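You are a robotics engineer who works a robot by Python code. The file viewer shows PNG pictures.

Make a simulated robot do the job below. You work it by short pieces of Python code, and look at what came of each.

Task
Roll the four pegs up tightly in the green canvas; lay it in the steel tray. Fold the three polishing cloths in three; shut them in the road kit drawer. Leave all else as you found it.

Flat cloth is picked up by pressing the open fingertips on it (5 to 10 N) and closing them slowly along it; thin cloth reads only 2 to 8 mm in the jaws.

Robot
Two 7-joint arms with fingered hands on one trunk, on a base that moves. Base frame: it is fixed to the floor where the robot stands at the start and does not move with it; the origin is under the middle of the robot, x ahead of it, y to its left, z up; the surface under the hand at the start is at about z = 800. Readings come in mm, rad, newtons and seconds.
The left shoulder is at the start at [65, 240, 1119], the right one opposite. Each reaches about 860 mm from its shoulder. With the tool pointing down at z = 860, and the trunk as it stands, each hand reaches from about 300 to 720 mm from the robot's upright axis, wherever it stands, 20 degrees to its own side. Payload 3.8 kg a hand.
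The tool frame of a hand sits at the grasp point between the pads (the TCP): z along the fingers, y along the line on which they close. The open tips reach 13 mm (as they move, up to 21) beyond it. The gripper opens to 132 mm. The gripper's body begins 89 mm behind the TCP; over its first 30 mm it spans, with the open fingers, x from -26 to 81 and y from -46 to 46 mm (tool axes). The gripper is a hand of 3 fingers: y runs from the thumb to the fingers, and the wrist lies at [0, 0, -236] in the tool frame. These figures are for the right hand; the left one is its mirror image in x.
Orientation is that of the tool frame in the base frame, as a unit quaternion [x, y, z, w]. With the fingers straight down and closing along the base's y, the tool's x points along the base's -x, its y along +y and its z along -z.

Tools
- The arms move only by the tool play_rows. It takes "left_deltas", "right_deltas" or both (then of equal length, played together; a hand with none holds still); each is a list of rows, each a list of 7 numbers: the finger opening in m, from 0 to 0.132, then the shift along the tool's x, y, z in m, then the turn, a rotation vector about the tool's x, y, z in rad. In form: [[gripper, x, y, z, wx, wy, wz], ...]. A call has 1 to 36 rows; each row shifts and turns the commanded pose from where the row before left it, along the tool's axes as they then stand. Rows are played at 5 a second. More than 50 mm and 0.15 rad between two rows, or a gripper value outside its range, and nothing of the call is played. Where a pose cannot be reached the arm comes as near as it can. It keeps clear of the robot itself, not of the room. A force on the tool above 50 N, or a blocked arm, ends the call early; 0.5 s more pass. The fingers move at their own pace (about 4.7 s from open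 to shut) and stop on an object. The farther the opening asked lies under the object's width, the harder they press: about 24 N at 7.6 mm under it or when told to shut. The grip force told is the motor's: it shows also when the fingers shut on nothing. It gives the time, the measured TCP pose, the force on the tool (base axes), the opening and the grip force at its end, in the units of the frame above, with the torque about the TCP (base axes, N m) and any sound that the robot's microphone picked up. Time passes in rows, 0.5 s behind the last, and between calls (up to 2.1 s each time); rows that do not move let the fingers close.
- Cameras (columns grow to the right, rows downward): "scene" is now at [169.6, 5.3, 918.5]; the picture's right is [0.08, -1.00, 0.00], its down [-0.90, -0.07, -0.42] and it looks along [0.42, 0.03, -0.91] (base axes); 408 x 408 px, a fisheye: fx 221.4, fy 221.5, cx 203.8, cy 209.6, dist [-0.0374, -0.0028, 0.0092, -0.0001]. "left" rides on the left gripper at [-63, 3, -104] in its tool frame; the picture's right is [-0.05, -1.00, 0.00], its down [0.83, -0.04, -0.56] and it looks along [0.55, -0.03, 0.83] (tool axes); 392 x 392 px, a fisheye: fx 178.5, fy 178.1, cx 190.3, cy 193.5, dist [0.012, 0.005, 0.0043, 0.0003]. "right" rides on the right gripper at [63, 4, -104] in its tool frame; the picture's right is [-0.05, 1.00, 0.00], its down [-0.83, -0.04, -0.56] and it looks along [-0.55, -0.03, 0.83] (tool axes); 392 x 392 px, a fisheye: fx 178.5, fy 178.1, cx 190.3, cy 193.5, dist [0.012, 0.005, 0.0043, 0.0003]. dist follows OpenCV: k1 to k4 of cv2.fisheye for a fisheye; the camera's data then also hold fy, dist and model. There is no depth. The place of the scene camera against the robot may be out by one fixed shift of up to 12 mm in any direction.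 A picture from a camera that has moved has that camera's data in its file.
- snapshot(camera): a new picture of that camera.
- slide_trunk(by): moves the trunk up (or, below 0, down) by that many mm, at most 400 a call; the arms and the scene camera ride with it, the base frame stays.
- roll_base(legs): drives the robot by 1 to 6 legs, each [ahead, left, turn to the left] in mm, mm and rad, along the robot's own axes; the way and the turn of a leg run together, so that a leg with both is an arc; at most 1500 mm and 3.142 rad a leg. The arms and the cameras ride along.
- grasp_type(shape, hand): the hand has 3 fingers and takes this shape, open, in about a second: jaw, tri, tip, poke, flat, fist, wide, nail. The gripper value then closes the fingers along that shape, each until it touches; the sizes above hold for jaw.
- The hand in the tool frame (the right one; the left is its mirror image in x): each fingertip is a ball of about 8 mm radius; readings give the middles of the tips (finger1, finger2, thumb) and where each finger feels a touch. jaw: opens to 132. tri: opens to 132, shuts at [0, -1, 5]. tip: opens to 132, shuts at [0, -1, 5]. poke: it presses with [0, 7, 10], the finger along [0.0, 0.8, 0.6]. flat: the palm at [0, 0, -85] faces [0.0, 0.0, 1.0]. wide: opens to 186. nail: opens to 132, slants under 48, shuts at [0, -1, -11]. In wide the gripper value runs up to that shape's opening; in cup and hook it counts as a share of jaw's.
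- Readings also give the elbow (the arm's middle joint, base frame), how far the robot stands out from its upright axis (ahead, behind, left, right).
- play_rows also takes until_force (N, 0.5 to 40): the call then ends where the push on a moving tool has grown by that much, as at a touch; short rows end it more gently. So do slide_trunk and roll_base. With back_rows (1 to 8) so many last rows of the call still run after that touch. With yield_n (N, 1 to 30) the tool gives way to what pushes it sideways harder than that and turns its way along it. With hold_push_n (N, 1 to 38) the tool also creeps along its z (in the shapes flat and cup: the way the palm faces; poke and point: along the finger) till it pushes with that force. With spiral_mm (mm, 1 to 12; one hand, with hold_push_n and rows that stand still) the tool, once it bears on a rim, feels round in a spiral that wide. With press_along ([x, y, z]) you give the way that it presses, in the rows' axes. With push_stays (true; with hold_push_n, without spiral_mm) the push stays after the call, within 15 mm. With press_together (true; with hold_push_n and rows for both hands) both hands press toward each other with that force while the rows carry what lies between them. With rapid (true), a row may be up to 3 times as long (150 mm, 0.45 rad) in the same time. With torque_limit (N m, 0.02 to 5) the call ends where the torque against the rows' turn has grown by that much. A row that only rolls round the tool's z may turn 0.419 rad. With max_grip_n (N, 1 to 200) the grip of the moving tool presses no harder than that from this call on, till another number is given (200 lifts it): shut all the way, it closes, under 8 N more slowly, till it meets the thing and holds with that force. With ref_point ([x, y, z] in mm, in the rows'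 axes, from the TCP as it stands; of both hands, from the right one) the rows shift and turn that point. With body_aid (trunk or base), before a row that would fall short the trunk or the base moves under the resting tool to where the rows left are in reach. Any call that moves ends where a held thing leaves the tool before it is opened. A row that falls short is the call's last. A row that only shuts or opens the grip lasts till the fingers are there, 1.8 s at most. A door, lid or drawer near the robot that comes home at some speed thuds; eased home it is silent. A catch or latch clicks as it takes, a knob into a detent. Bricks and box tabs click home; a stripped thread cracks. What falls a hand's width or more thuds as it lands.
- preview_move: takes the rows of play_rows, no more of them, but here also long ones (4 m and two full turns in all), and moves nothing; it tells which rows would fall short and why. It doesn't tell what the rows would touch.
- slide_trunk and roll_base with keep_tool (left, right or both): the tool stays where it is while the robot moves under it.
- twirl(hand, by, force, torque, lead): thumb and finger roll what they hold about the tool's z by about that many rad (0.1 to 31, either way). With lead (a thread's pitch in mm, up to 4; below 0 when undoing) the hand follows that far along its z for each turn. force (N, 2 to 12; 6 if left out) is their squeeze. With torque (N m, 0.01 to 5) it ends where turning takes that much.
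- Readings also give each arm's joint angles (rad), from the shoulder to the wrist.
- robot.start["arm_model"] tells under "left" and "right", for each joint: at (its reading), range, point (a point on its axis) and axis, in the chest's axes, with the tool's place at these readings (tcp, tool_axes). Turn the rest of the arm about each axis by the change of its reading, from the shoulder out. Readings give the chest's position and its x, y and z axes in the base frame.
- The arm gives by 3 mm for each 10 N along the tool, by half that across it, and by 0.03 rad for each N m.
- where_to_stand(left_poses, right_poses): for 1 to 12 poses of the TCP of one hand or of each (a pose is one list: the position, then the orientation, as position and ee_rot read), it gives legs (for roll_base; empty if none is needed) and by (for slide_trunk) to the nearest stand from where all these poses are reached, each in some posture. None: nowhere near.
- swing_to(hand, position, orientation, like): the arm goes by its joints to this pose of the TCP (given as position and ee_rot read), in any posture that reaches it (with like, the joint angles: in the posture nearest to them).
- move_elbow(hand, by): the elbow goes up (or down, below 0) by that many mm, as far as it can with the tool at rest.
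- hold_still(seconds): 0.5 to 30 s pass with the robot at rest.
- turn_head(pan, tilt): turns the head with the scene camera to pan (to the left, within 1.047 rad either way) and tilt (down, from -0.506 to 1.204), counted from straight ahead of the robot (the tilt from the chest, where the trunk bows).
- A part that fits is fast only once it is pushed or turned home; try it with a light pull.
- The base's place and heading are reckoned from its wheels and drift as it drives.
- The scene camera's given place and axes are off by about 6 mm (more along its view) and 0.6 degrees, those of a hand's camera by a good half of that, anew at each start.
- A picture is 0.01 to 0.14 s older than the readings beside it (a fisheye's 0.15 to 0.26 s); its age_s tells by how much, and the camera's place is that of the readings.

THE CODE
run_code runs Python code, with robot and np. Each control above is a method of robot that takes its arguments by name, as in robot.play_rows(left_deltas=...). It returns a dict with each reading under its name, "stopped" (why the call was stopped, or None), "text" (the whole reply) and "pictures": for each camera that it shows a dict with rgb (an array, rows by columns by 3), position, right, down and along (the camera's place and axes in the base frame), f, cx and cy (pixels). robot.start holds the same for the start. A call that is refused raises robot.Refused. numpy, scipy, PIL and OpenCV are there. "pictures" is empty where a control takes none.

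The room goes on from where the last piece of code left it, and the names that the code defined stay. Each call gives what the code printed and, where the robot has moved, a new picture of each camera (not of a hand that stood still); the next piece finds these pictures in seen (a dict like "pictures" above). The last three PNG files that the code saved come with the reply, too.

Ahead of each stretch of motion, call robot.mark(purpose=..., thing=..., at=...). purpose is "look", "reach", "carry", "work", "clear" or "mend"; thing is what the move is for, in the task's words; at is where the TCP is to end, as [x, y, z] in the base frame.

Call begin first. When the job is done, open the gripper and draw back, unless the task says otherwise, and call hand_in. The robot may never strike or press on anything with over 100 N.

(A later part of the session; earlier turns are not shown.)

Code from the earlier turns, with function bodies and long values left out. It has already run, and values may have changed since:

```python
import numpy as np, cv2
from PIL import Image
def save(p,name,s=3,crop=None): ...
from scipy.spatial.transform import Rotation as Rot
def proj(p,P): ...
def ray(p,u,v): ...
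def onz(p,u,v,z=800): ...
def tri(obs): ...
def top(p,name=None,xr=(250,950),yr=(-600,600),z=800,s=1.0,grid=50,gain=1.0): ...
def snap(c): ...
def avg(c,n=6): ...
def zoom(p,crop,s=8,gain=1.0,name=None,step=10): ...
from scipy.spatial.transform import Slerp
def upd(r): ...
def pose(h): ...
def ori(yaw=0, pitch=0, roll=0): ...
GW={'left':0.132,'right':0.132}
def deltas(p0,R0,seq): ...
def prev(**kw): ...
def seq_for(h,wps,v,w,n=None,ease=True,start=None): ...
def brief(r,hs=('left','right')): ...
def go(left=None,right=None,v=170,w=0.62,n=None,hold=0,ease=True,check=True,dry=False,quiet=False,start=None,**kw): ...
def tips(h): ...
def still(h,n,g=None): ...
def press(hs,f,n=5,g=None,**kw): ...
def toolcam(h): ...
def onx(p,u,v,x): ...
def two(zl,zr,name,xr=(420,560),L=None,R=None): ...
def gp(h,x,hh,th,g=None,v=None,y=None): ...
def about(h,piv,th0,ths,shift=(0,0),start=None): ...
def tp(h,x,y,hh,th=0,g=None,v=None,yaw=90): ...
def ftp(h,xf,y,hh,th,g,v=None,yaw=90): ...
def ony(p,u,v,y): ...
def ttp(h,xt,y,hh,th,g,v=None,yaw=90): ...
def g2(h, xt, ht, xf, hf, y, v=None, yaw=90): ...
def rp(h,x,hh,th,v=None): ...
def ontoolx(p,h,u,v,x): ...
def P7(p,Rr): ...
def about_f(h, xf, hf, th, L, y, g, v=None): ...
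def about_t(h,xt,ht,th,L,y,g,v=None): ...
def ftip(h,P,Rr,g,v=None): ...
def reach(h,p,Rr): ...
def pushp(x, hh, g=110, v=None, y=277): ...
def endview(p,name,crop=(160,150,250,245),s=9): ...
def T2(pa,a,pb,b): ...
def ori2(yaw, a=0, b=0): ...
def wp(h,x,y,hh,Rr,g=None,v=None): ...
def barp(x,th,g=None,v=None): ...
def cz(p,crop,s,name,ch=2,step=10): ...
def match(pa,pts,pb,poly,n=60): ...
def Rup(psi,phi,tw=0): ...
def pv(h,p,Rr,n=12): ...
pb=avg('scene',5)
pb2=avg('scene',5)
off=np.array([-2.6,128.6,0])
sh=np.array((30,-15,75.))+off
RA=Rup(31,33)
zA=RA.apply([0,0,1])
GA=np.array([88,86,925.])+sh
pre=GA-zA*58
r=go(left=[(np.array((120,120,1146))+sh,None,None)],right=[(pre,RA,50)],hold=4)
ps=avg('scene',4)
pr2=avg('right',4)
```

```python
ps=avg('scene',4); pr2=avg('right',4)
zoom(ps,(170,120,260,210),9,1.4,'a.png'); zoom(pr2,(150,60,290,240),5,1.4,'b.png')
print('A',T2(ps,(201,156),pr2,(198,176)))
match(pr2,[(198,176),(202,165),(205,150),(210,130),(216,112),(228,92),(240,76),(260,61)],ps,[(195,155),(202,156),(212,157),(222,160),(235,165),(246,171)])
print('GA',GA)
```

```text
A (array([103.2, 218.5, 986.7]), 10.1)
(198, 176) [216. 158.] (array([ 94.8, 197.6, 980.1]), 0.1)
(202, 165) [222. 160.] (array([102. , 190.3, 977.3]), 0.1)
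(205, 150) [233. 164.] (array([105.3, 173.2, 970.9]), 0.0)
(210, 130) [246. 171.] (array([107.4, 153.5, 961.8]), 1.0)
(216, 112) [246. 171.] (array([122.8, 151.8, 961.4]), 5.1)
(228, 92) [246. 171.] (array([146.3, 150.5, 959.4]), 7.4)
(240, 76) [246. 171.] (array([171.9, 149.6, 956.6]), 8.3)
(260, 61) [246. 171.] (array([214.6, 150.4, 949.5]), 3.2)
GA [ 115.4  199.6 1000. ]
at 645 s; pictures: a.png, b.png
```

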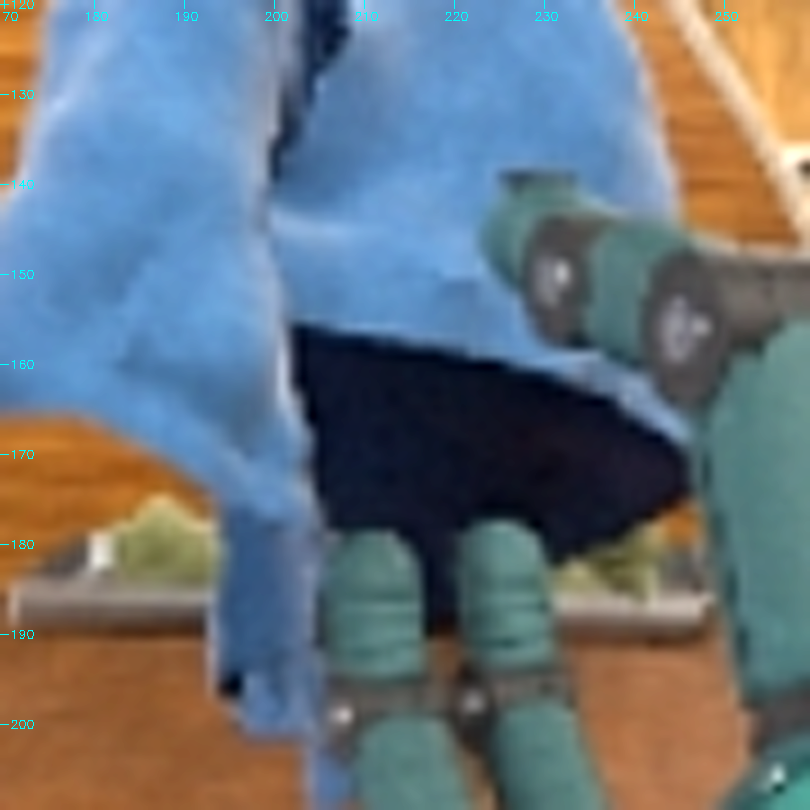

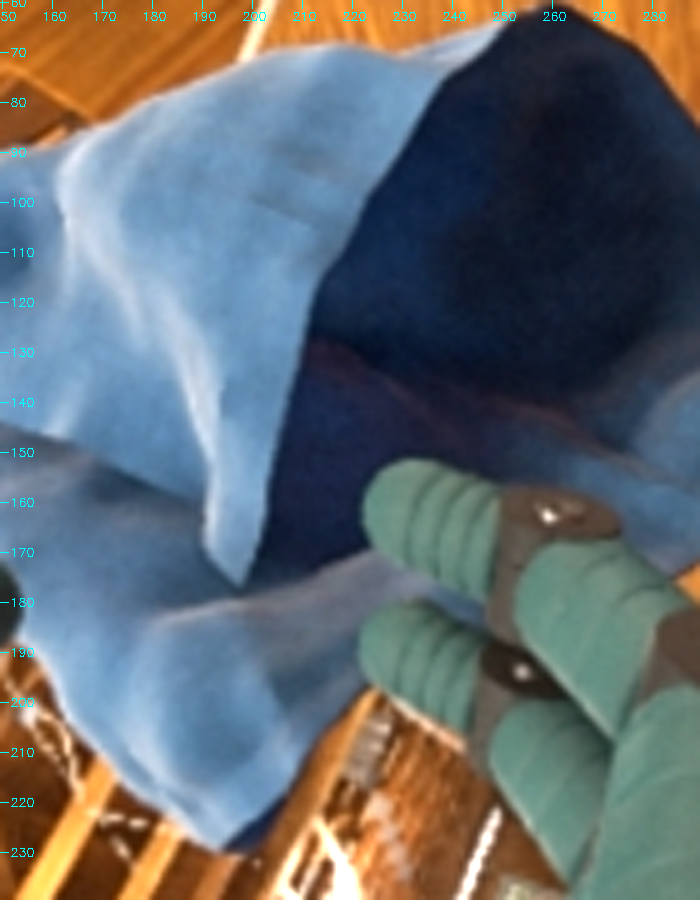

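```python
tp_=tips('right'); print(tp_); print(np.round(proj(ps,tp_)[0],1)); print(np.round(proj(pr2,tp_)[0],1))
A0=np.array([76,113,908.])+sh; print(A0,proj(pr2,A0)[0],proj(ps,A0)[0])
def calib(p,P,uv):
    # shift of the camera that brings points P onto pixels uv (least squares, across the view)
    A=[];b=[]
    for X,q in zip(P,uv):
        d=ray(p,*q); M=np.eye(3)-np.outer(d,d); A.append(M); b.append(M@(X-p['position']))
    A=np.vstack(A+[np.eye(3)*0.15]); b=np.r_[np.concatenate(b),np.zeros(3)]
    return np.linalg.lstsq(A,b,rcond=None)[0]
d=calib(ps,tp_,[(225.5,182.5),(210.5,183.5),(228.5,145)]); print(d)
psc=dict(ps); psc['position']=ps['position']+d
match(pr2,[(198,176),(202,165),(205,150),(210,130),(216,112),(228,92)],psc,[(190,154),(202,156),(212,157),(222,160),(235,165),(246,171)])
```

```text
[[ 98.7 175.7 943.3]
 [ 86.8 196.6 943.7]
 [ 60.2 166.8 998.7]]
[[230.9 183.2]
 [216.  183.8]
 [237.3 146.3]]
[[237.3 166.2]
 [234.3 194.8]
 [142.9 186.4]]
[103.4 226.6 983. ] [207.4 184. ] [197.6 155.7]
[ 0.3 -9.  -0.8]
(198, 176) [209. 157.] (array([ 95.9, 199.8, 981.4]), 0.1)
(202, 165) [213. 157.] (array([104.7, 194.6, 980. ]), 0.0)
(205, 150) [223. 160.] (array([110.1, 179.7, 975.1]), 0.0)
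(210, 130) [235. 165.] (array([115.7, 161.7, 968.1]), 0.0)
(216, 112) [245. 171.] (array([117.4, 145.5, 959.9]), 0.0)
(228, 92) [246. 171.] (array([138.4, 143.5, 957.6]), 1.9)
at 645 s; pictures: none, as the robot has not moved
```

```python
d2=calib(pr2,tp_,[(233.5,161.5),(232,190.5),(142,181)]); print(d2, pose('right')[1].inv().apply(d2))
prc=dict(pr2); prc['position']=pr2['position']+d2
match(prc,[(198,176),(202,165),(205,150),(210,130),(216,112),(228,92)],psc,[(190,154),(202,156),(212,157),(222,160),(235,165),(246,171)])
print(T2(prc,(198,176),psc,(201,155.5)),T2(prc,(198,176),psc,(198,155)))
match(prc,[(190,160),(175,155),(160,148),(140,140)],psc,[(200,145),(204,134),(208,124),(208,100),(209,80)])
```

```text
[-3.1  0.2 -3.4] [-1.8  1.4 -4. ]
(198, 176) [204. 156.] (array([ 96.2, 206.7, 982. ]), 0.1)
(202, 165) [208. 157.] (array([105.7, 201.8, 980.8]), 0.0)
(205, 150) [217. 159.] (array([113.7, 188.8, 977.5]), 0.0)
(210, 130) [229. 163.] (array([121.1, 170.7, 970.8]), 0.1)
(216, 112) [239. 167.] (array([126.5, 155.8, 964. ]), 0.1)
(228, 92) [244. 170.] (array([141.7, 147.1, 957.9]), 0.0)
(array([ 98. , 210.9, 983.5]), 1.7) (array([ 99.7, 215.2, 984.9]), 3.6)
(190, 160) [201. 141.] (array([ 116.1,  214.2, 1004.3]), 0.0)
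(175, 155) [205. 131.] (array([ 114.7,  207.9, 1020.6]), 0.1)
(160, 148) [208. 117.] (array([ 118.1,  204.2, 1042.5]), 0.1)
(140, 140) [208.  93.] (array([ 126.5,  204.8, 1084.6]), 0.1)
at 645 s; pictures: none, as the robot has not moved
```

```python
G=np.array([117,194,995.]); P=G-zA*1.5
r=go(right=[(P,RA,50)],v=90,hold=1,quiet=True)
p1=snap('right'); save(p1,'a.png',2)
r=go(right=[(P,RA,0)],n=2,hold=9,max_grip_n=22)
GW['right']=0
ps=avg('scene',3); pr2=avg('right',3); save(ps,'s.png',2); save(pr2,'r.png',2)
```

```text
right p [116.4 193.3 994.9] z [0.72, 0.43, 0.54] y [0.46, 0.28, -0.84] F [-1.2, 0.4, 0.2] w 0.0 g 22.2 q [0.5, -0.14, -0.28, 1.71, -0.48, 0.29, -2.72]
t 649.2 stopped None ['left_mean force: [-0.02, 0.11, -0.31]', 'right_mean force: [-1.34, 0.39, 0.06]', "right joints allow a turn about the tool's z of: [6.283, -0.175]", 'stops so far: 2']
at 650 s; pictures: scene, right, a.png, s.png, r.png
```

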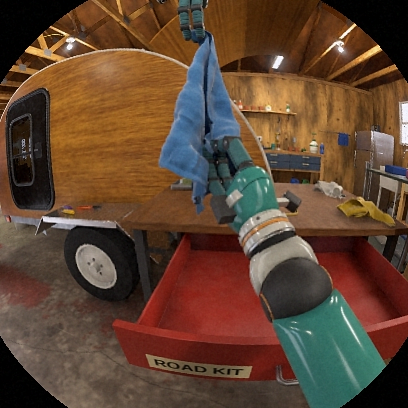

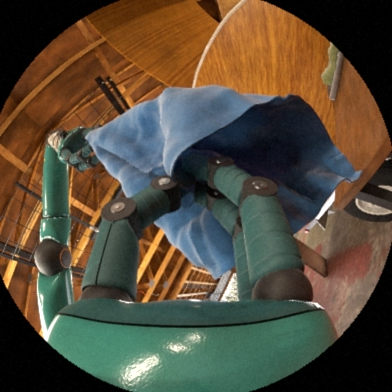

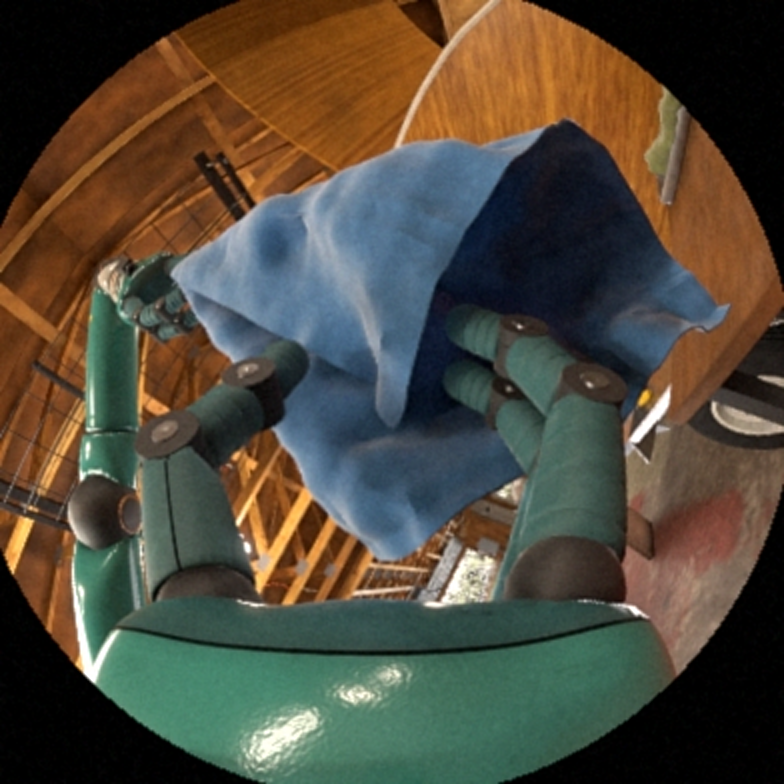

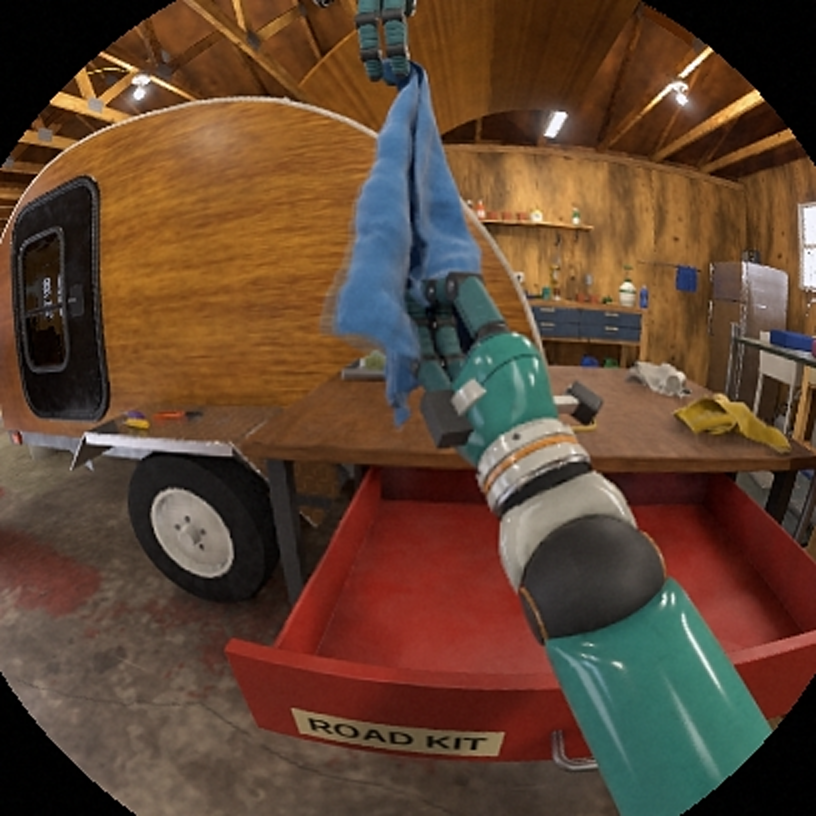

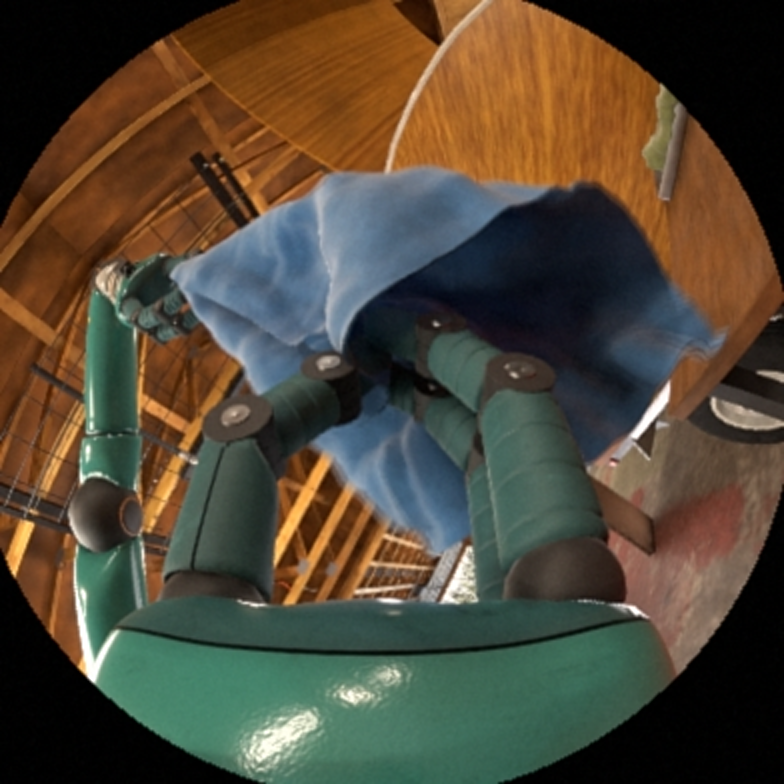

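```python
RL=ori(90,-25,0); RR=ori(90,-25,30)
Rm=Slerp([0,1],Rot.concatenate([RA,RR]))(0.45)
L=[((150,250,1150),ori(90,-10),None),((160,255,1010),RL,None)]
Rw=[((95,105,1005),Rm,None),((160,30,1010),RR,None)]
go(left=L,right=Rw,v=130,dry=True)
n=max(seq_for('left',L,130,0.62),seq_for('right',Rw,130,0.62))
sl=seq_for('left',L,130,0.62,n); sr=seq_for('right',Rw,130,0.62,n)
print([int(np.linalg.norm(a[0]-b[0])) for a,b in zip(sl,sr)])
```

```text
PREVIEW n=16: every row is in reach
[228, 220, 213, 207, 203, 200, 199, 198, 199, 201, 204, 207, 212, 218, 223, 225]
at 650 s; pictures: scene
```

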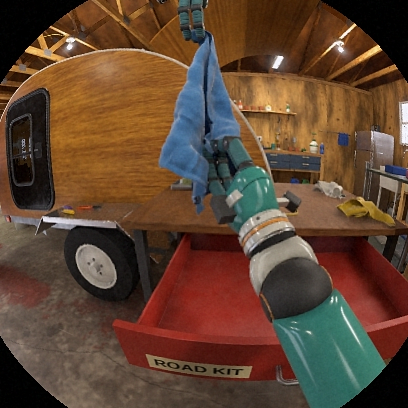

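```python
robot.mark(purpose='work',thing='spread the blue polishing cloth',at=[160,30,1010])
r=go(left=L,right=Rw,v=130,w=0.55,hold=3)
print(r['right_elbow'],r['left_elbow'])
ps=avg('scene',3); pr2=avg('right',3); pl=avg('left',3); save(ps,'s.png',2); save(pr2,'r.png',2); save(pl,'l.png',2)
```

```text
left p [ 160.1  255.5 1010.4] z [0.42, 0.0, -0.91] y [-0.91, 0.0, -0.42] F [0.1, -1.6, 0.3] w 1.1 g 5.1 q [2.34, 0.96, -1.81, 1.69, -1.52, 1.13, 1.2]
right p [ 158.8   30.4 1010.3] z [0.37, 0.5, -0.79] y [-0.91, 0.0, -0.42] F [-0.5, -0.2, -0.3] w 0.0 g 22.7 q [1.24, 0.69, -0.16, 1.75, 1.14, -1.71, -2.42]
t 654.5 stopped None ['left_mean force: [0.06, -1.62, 0.28]', 'right_mean force: [-0.52, -0.3, -0.31]', "left joints allow a turn about the tool's z of: [4.189, -1.745]", "right joints allow a turn about the tool's z of: [5.585, -0.698]", 'stops so far: 2']
[-99.0, -224.8, 992.0] [-106.9, 494.0, 1287.9]
at 656 s; pictures: scene, right, left, s.png, r.png, l.png
```

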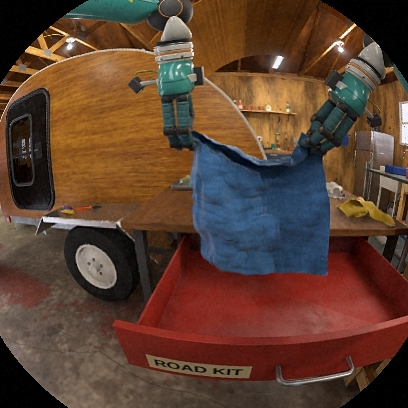

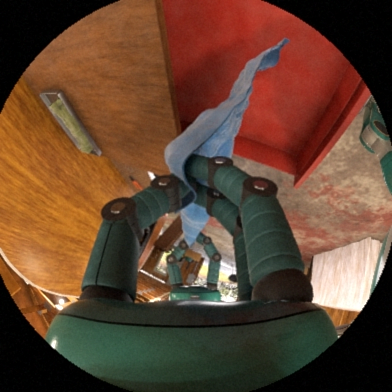

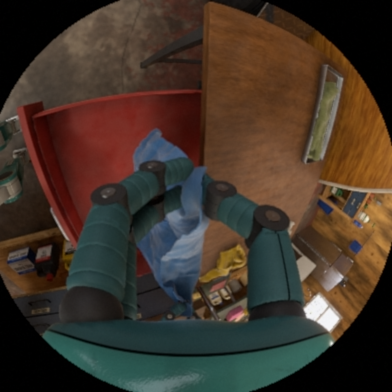

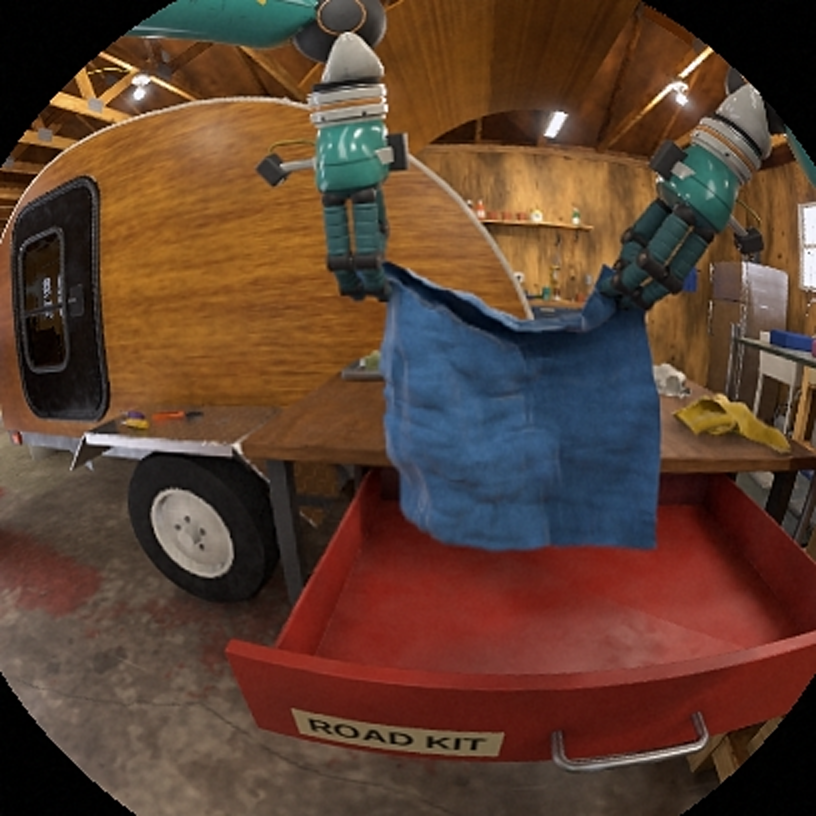

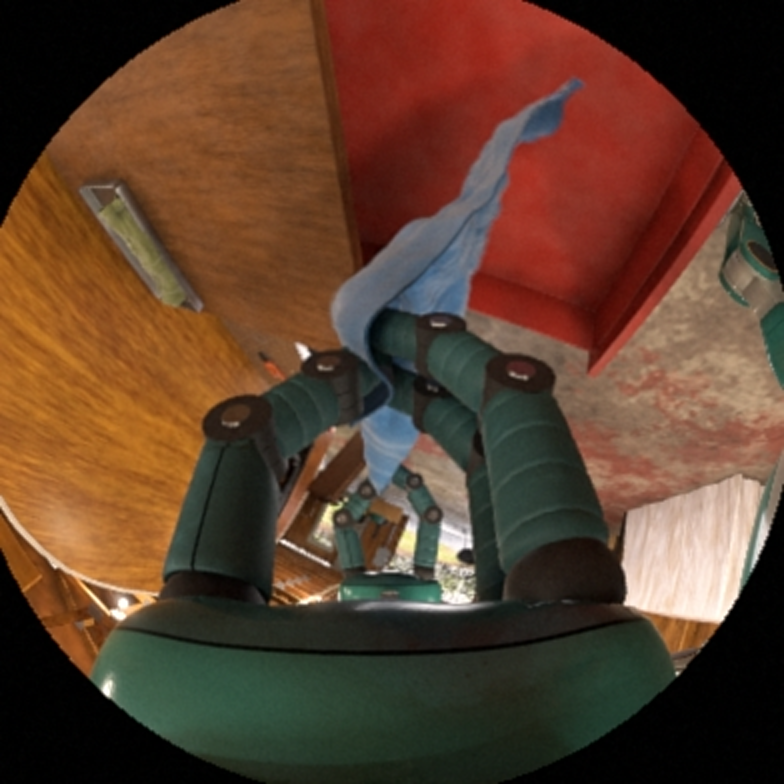

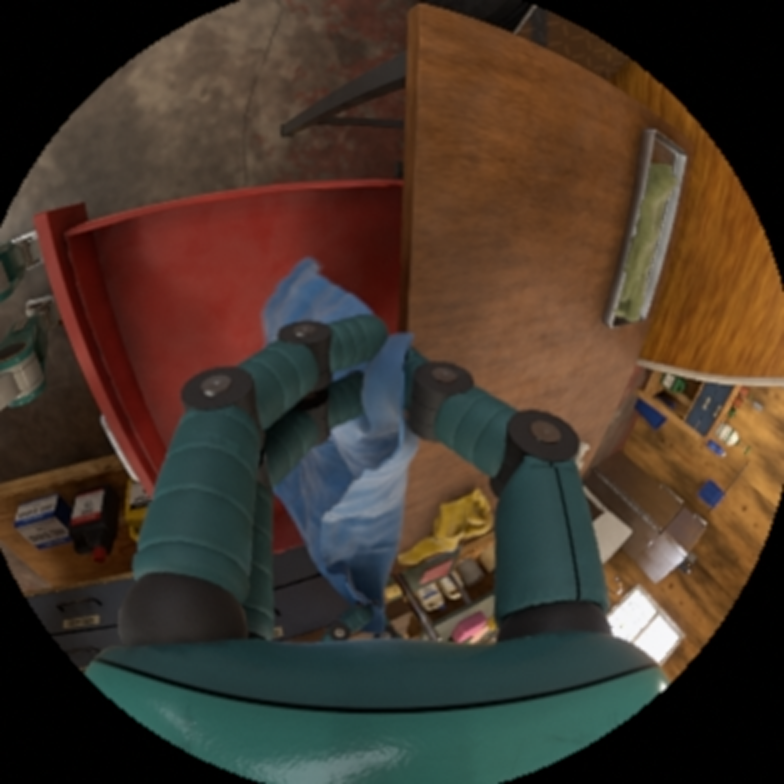

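```python
def front(p,name,x,yr=(-100,350),zr=(650,1100),s=2,gain=1.3,grid=50):
    zs=np.arange(zr[1],zr[0],-1/s); ys=np.arange(yr[1],yr[0],-1/s)
    Z,Y=np.meshgrid(zs,ys,indexing='ij')
    uv,th=proj(p,np.stack([np.full_like(Z,x),Y,Z],-1))
    im=cv2.remap(np.ascontiguousarray(p['rgb']),uv[...,0].astype(np.float32),uv[...,1].astype(np.float32),cv2.INTER_CUBIC)
    im=np.clip(im*float(gain),0,255).astype(np.uint8); ov=im.copy()
    for z in range(int(np.ceil(zr[0]/grid))*grid,int(zr[1])+1,grid): cv2.line(ov,(0,int((zr[1]-z)*s)),(im.shape[1],int((zr[1]-z)*s)),(255,255,255),1)
    for y in range(int(np.ceil(yr[0]/grid))*grid,int(yr[1])+1,grid): cv2.line(ov,(int((yr[1]-y)*s),0),(int((yr[1]-y)*s),im.shape[0]),(255,255,255),1)
    im=cv2.addWeighted(im,0.75,ov,0.25,0)
    for z in range(int(np.ceil(zr[0]/grid))*grid,int(zr[1])+1,grid): cv2.putText(im,str(z),(2,int((zr[1]-z)*s)-2),0,0.4,(0,255,255),1)
    for y in range(int(np.ceil(yr[0]/grid))*grid,int(yr[1])+1,grid): cv2.putText(im,str(y),(int((yr[1]-y)*s)+1,12),0,0.4,(0,255,255),1)
    Image.fromarray(im).save(name)
ps=avg('scene',5); pr2=avg('right',3); pl=avg('left',3)
front(ps,'a.png',160,gain=1.6)
print('right lower corner',T2(ps,(328,274),pr2,(291,40)))
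print('left lower',T2(ps,(203,256),pl,(155,130)),T2(ps,(198,240),pl,(155,130)))
```

```text
right lower corner (array([113. , -21.3, 780.6]), 3.8)
left lower (array([200.4, 235.9, 760.9]), 0.4) (array([189.8, 245.5, 804.2]), 2.1)
at 656 s; pictures: a.png
```

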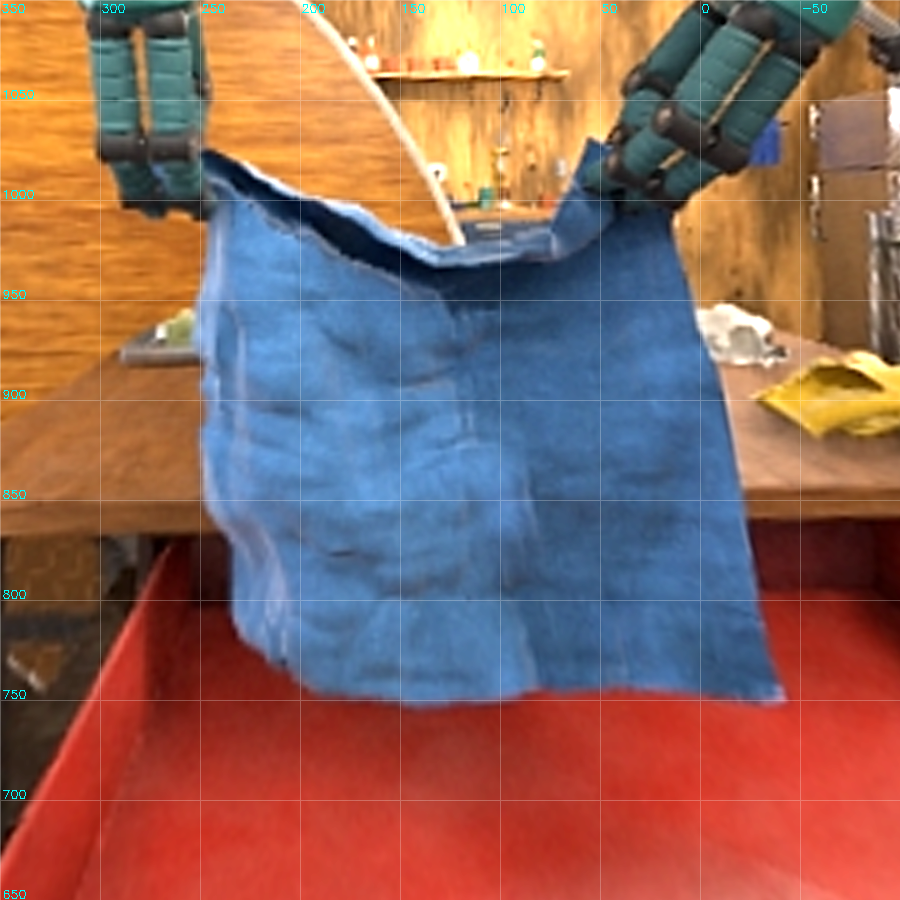

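```python
RL=ori(90,-35,15); RR=ori(90,-35,30)
robot.mark(purpose='carry',thing='blue polishing cloth into the road kit drawer',at=[265,12,965])
r=upd(robot.turn_head(pan=0.0,tilt=0.55))
r=go(left=[((265,252,965),RL,None)],right=[((265,10,965),RR,None)],v=100,hold=4)
print(r['right_elbow'],r['left_elbow'])
ps=avg('scene',3); pr2=avg('right',3); pl=avg('left',3); front(ps,'s.png',265,zr=(600,1050),gain=1.6); save(pr2,'r.png',2); save(pl,'l.png',2)
```

```text
left p [264.9 253.1 965.2] z [0.56, 0.26, -0.79] y [-0.82, 0.0, -0.58] F [0.3, -1.9, -0.1] w 1.1 g 5.6 q [2.25, 0.62, -1.94, 1.26, -1.73, 1.13, 1.26]
right p [265.5   9.8 965.2] z [0.5, 0.5, -0.71] y [-0.82, -0.01, -0.57] F [-0.7, -0.1, -0.4] w 0.0 g 21.8 q [1.26, 0.65, -0.22, 1.4, 1.03, -1.39, -2.78]
t 660.1 stopped None ['left_mean force: [0.3, -1.99, 0.05]', 'right_mean force: [-0.71, -0.14, -0.37]', "left joints allow a turn about the tool's z of: [4.189, -1.745]", "right joints allow a turn about the tool's z of: [6.283, -0.175]", 'stops so far: 2']
[-92.9, -211.0, 990.9] [-64.0, 397.1, 1244.1]
at 662 s; pictures: scene, right, left, s.png, r.png, l.png
```

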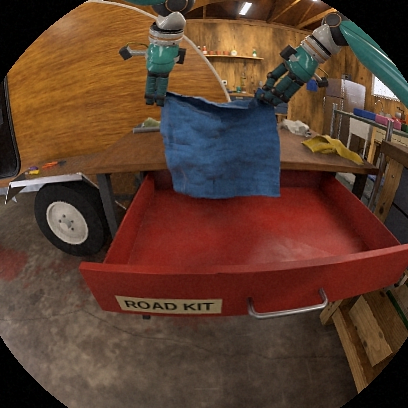

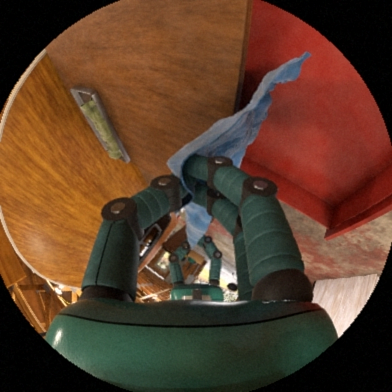

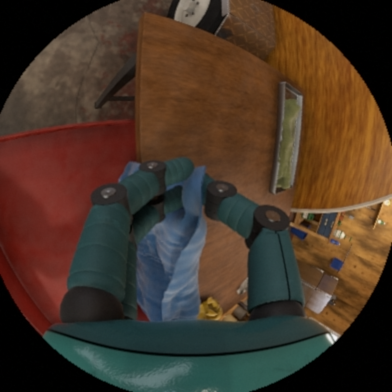

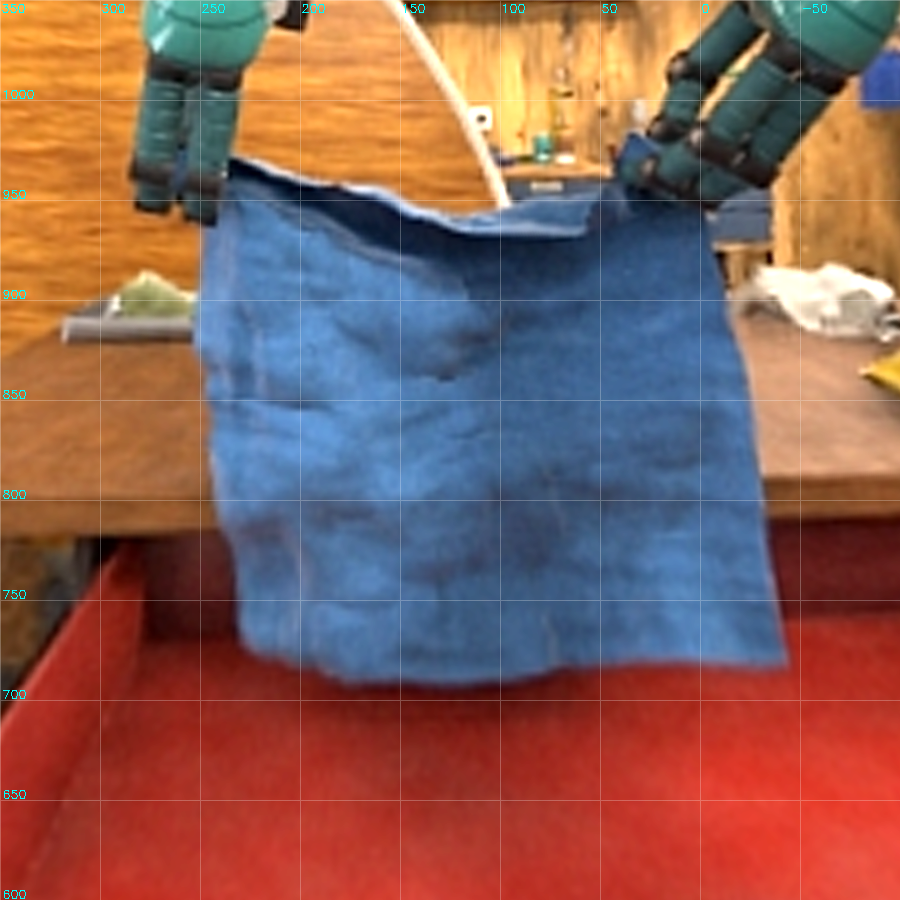

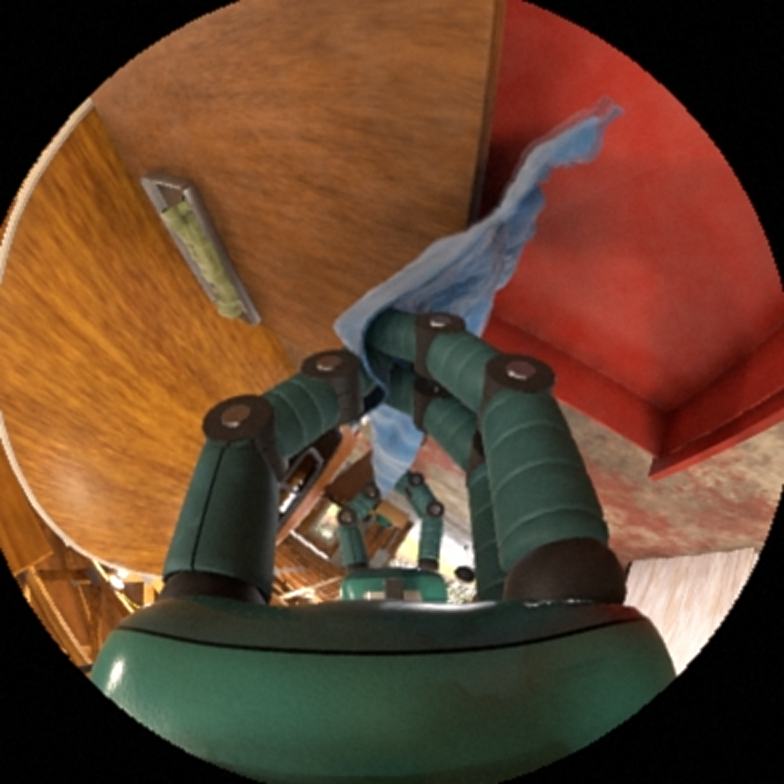

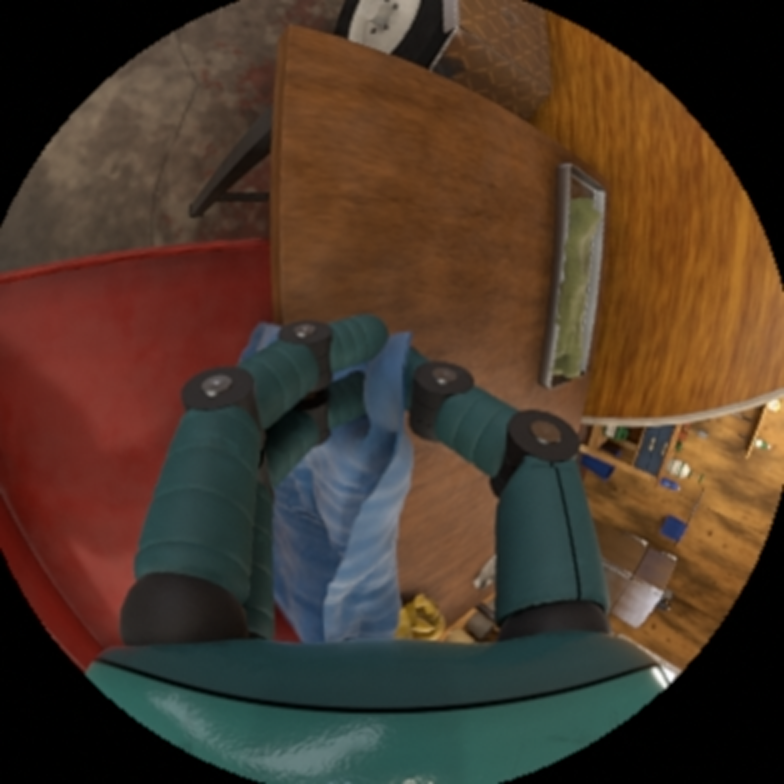

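```python
ZF=675.
def both(x,h,yl=253,yr=9,dl=0,dr=0,v=None):
    a=((x+dl,yl,ZF+h+3),RL,None); b=((x+dr,yr,ZF+h),RR,None)
    if v: a+= (v,); b+=(v,)
    return a,b
def run2(W,**kw): return go(left=[w[0] for w in W],right=[w[1] for w in W],**kw)
robot.mark(purpose='work',thing='fold the blue polishing cloth in three',at=[165,9,843])
r=run2([both(270,258),both(220,222),both(165,168)],v=80,hold=2)
print(r['right_elbow'],r['left_elbow'])
ps=avg('scene',3); pr2=avg('right',3); pl=avg('left',3); zoom(ps,(130,90,330,270),4,1.4,'s.png',20); save(pr2,'r.png',2); save(pl,'l.png',2)
```

```text
left p [164.5 252.2 845.7] z [0.55, 0.26, -0.79] y [-0.82, 0.0, -0.57] F [0.2, -2.0, 0.3] w 1.1 g 5.4 q [2.16, 0.63, -2.05, 1.68, -2.02, 1.13, 1.78]
right p [164.6   9.5 843. ] z [0.5, 0.5, -0.71] y [-0.82, -0.0, -0.57] F [-0.8, 0.0, -0.4] w 0.0 g 21.9 q [0.83, 0.65, -0.22, 1.8, 0.92, -1.26, -2.69]
t 665.4 stopped None ['left_mean force: [0.22, -1.93, 0.26]', 'right_mean force: [-0.74, -0.08, -0.41]', "left joints allow a turn about the tool's z of: [4.887, -1.92]", "right joints allow a turn about the tool's z of: [6.283, -0.524]", 'stops so far: 2']
[-190.8, -250.1, 896.9] [-56.9, 410.0, 1214.9]
at 666 s; pictures: scene, right, left, s.png, r.png, l.png
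```

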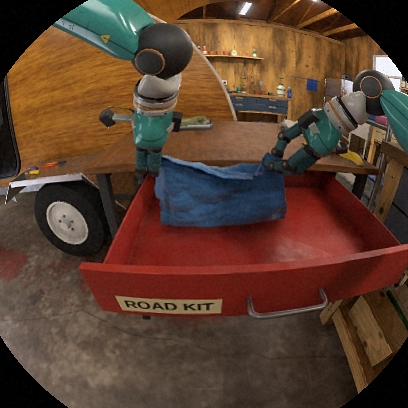

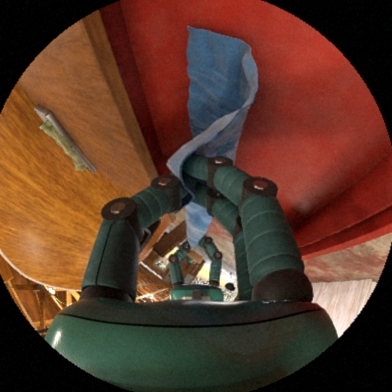

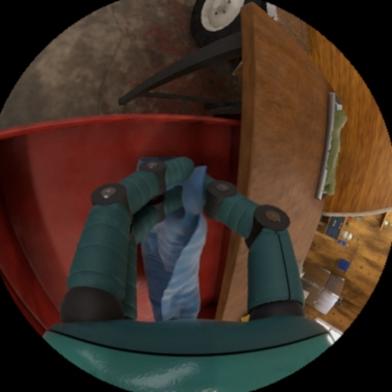

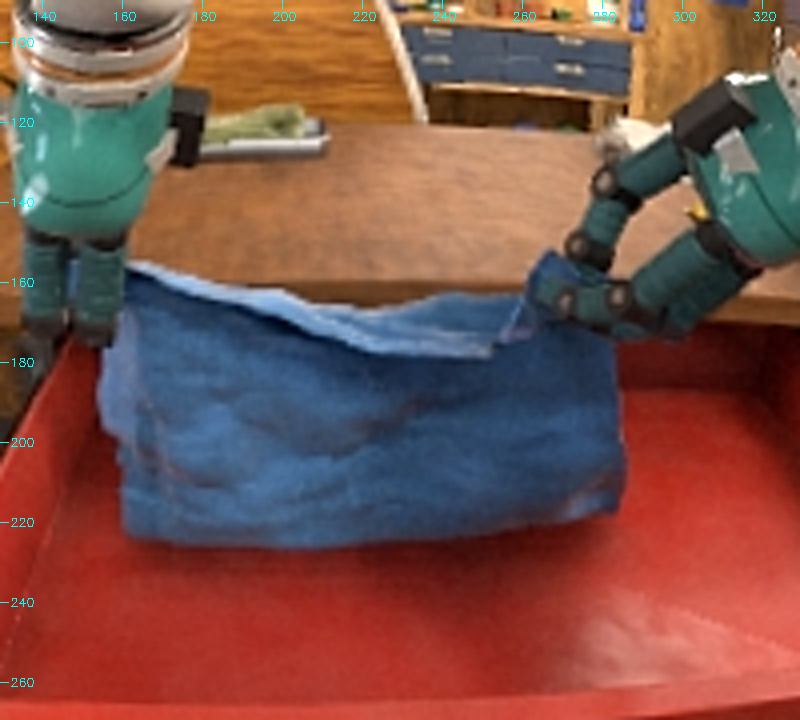

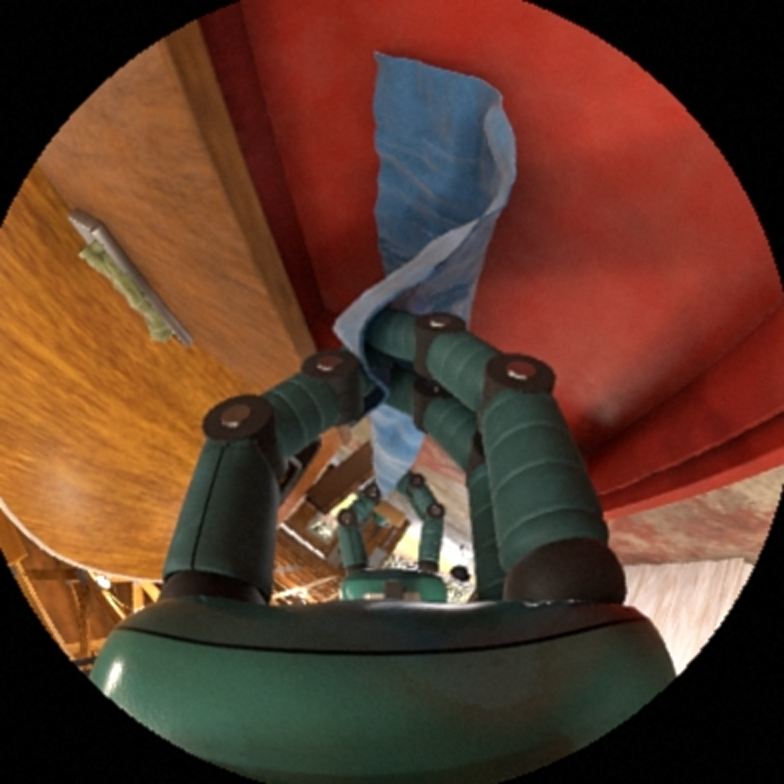

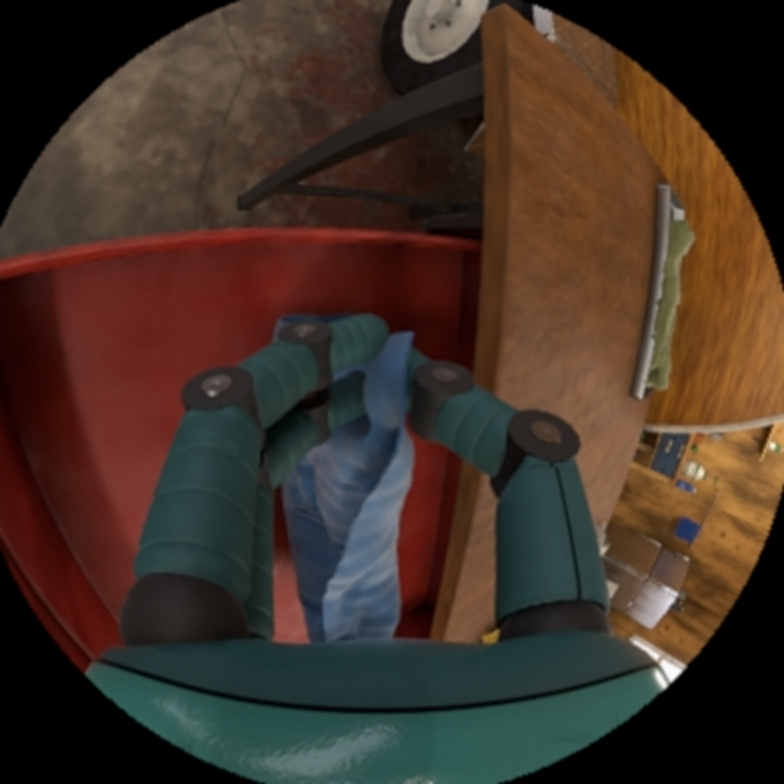

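```python
def tops(name,cams,xr=(50,320),yr=(-80,320),z=ZF+2,s=2,gain=1.4):
    ims=[top(p,None,xr=xr,yr=yr,z=z,s=s,gain=gain) for p in cams]
    Image.fromarray(np.vstack(ims)).save(name)
tops('a.png',[pr2,ps])
for uv in [(188,26),(188,60),(189,100),(191,135),(235,38),(250,47)]: print(uv,np.round(onz(pr2,*uv,ZF+2)))
print(T2(pr2,(250,47),ps,(284,218)),T2(pr2,(257,80),ps,(286,204)))
```

```text
(188, 26) [275. -48. 677.]
(188, 60) [278.   3. 677.]
(189, 100) [281.  77. 677.]
(191, 135) [281. 163. 677.]
(235, 38) [212. -41. 677.]
(250, 47) [193. -34. 677.]
(array([187.9, -39.1, 696.3]), 2.7) (array([163. , -26.9, 747.8]), 5.5)
at 666 s; pictures: a.png
```

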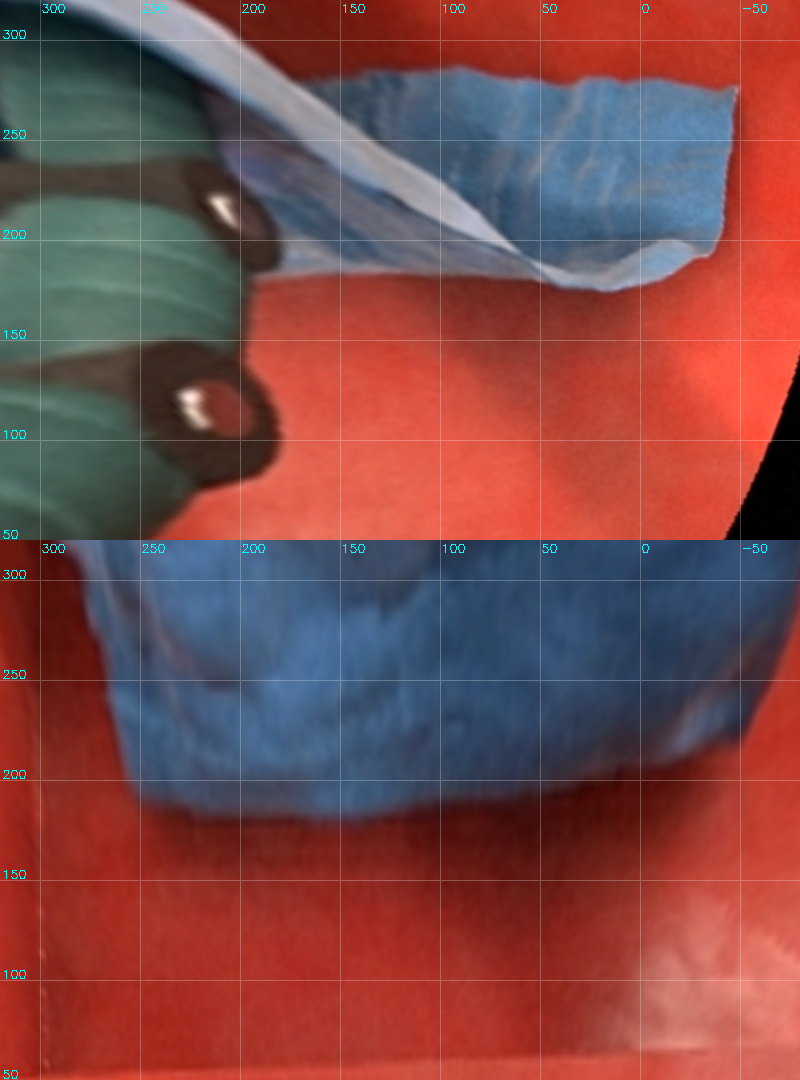

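```python
RL0,RR0=RL,RR
RL=ori(90,-44,15); RR=ori(90,-44,30)
W=[both(192,166),both(264,95)]
run2(W,v=70,dry=True)
r=run2(W,v=70,hold=2)
print(r['right_elbow'],r['left_elbow'])
ps=avg('scene',3); pr2=avg('right',3); pl=avg('left',3); zoom(ps,(130,90,330,270),4,1.4,'s.png',20); save(pr2,'r.png',2); tops('a.png',[pr2,ps])
```

```text
PREVIEW n=12: every row is in reach
left p [263.9 253.2 773. ] z [0.67, 0.26, -0.7] y [-0.72, -0.0, -0.69] F [0.1, -2.5, 0.3] w 1.1 g 5.5 q [1.94, 0.43, -2.11, 1.18, -2.18, 0.95, 1.76]
right p [264.2   8.9 769.8] z [0.6, 0.5, -0.62] y [-0.72, 0.0, -0.69] F [-0.9, -0.1, 0.2] w 0.0 g 21.6 q [1.0, 0.66, -0.52, 1.28, 1.07, -0.73, -2.95]
t 668.7 stopped None ['left_mean force: [0.17, -2.39, 0.31]', 'right_mean force: [-0.92, -0.16, -0.22]', "left joints allow a turn about the tool's z of: [4.887, -1.745]", "right joints allow a turn about the tool's z of: [6.283, -0.175]", 'stops so far: 2']
[-150.0, -234.0, 925.0] [-47.1, 366.9, 1125.9]
at 669 s; pictures: scene, right, left, s.png, r.png, a.png
```

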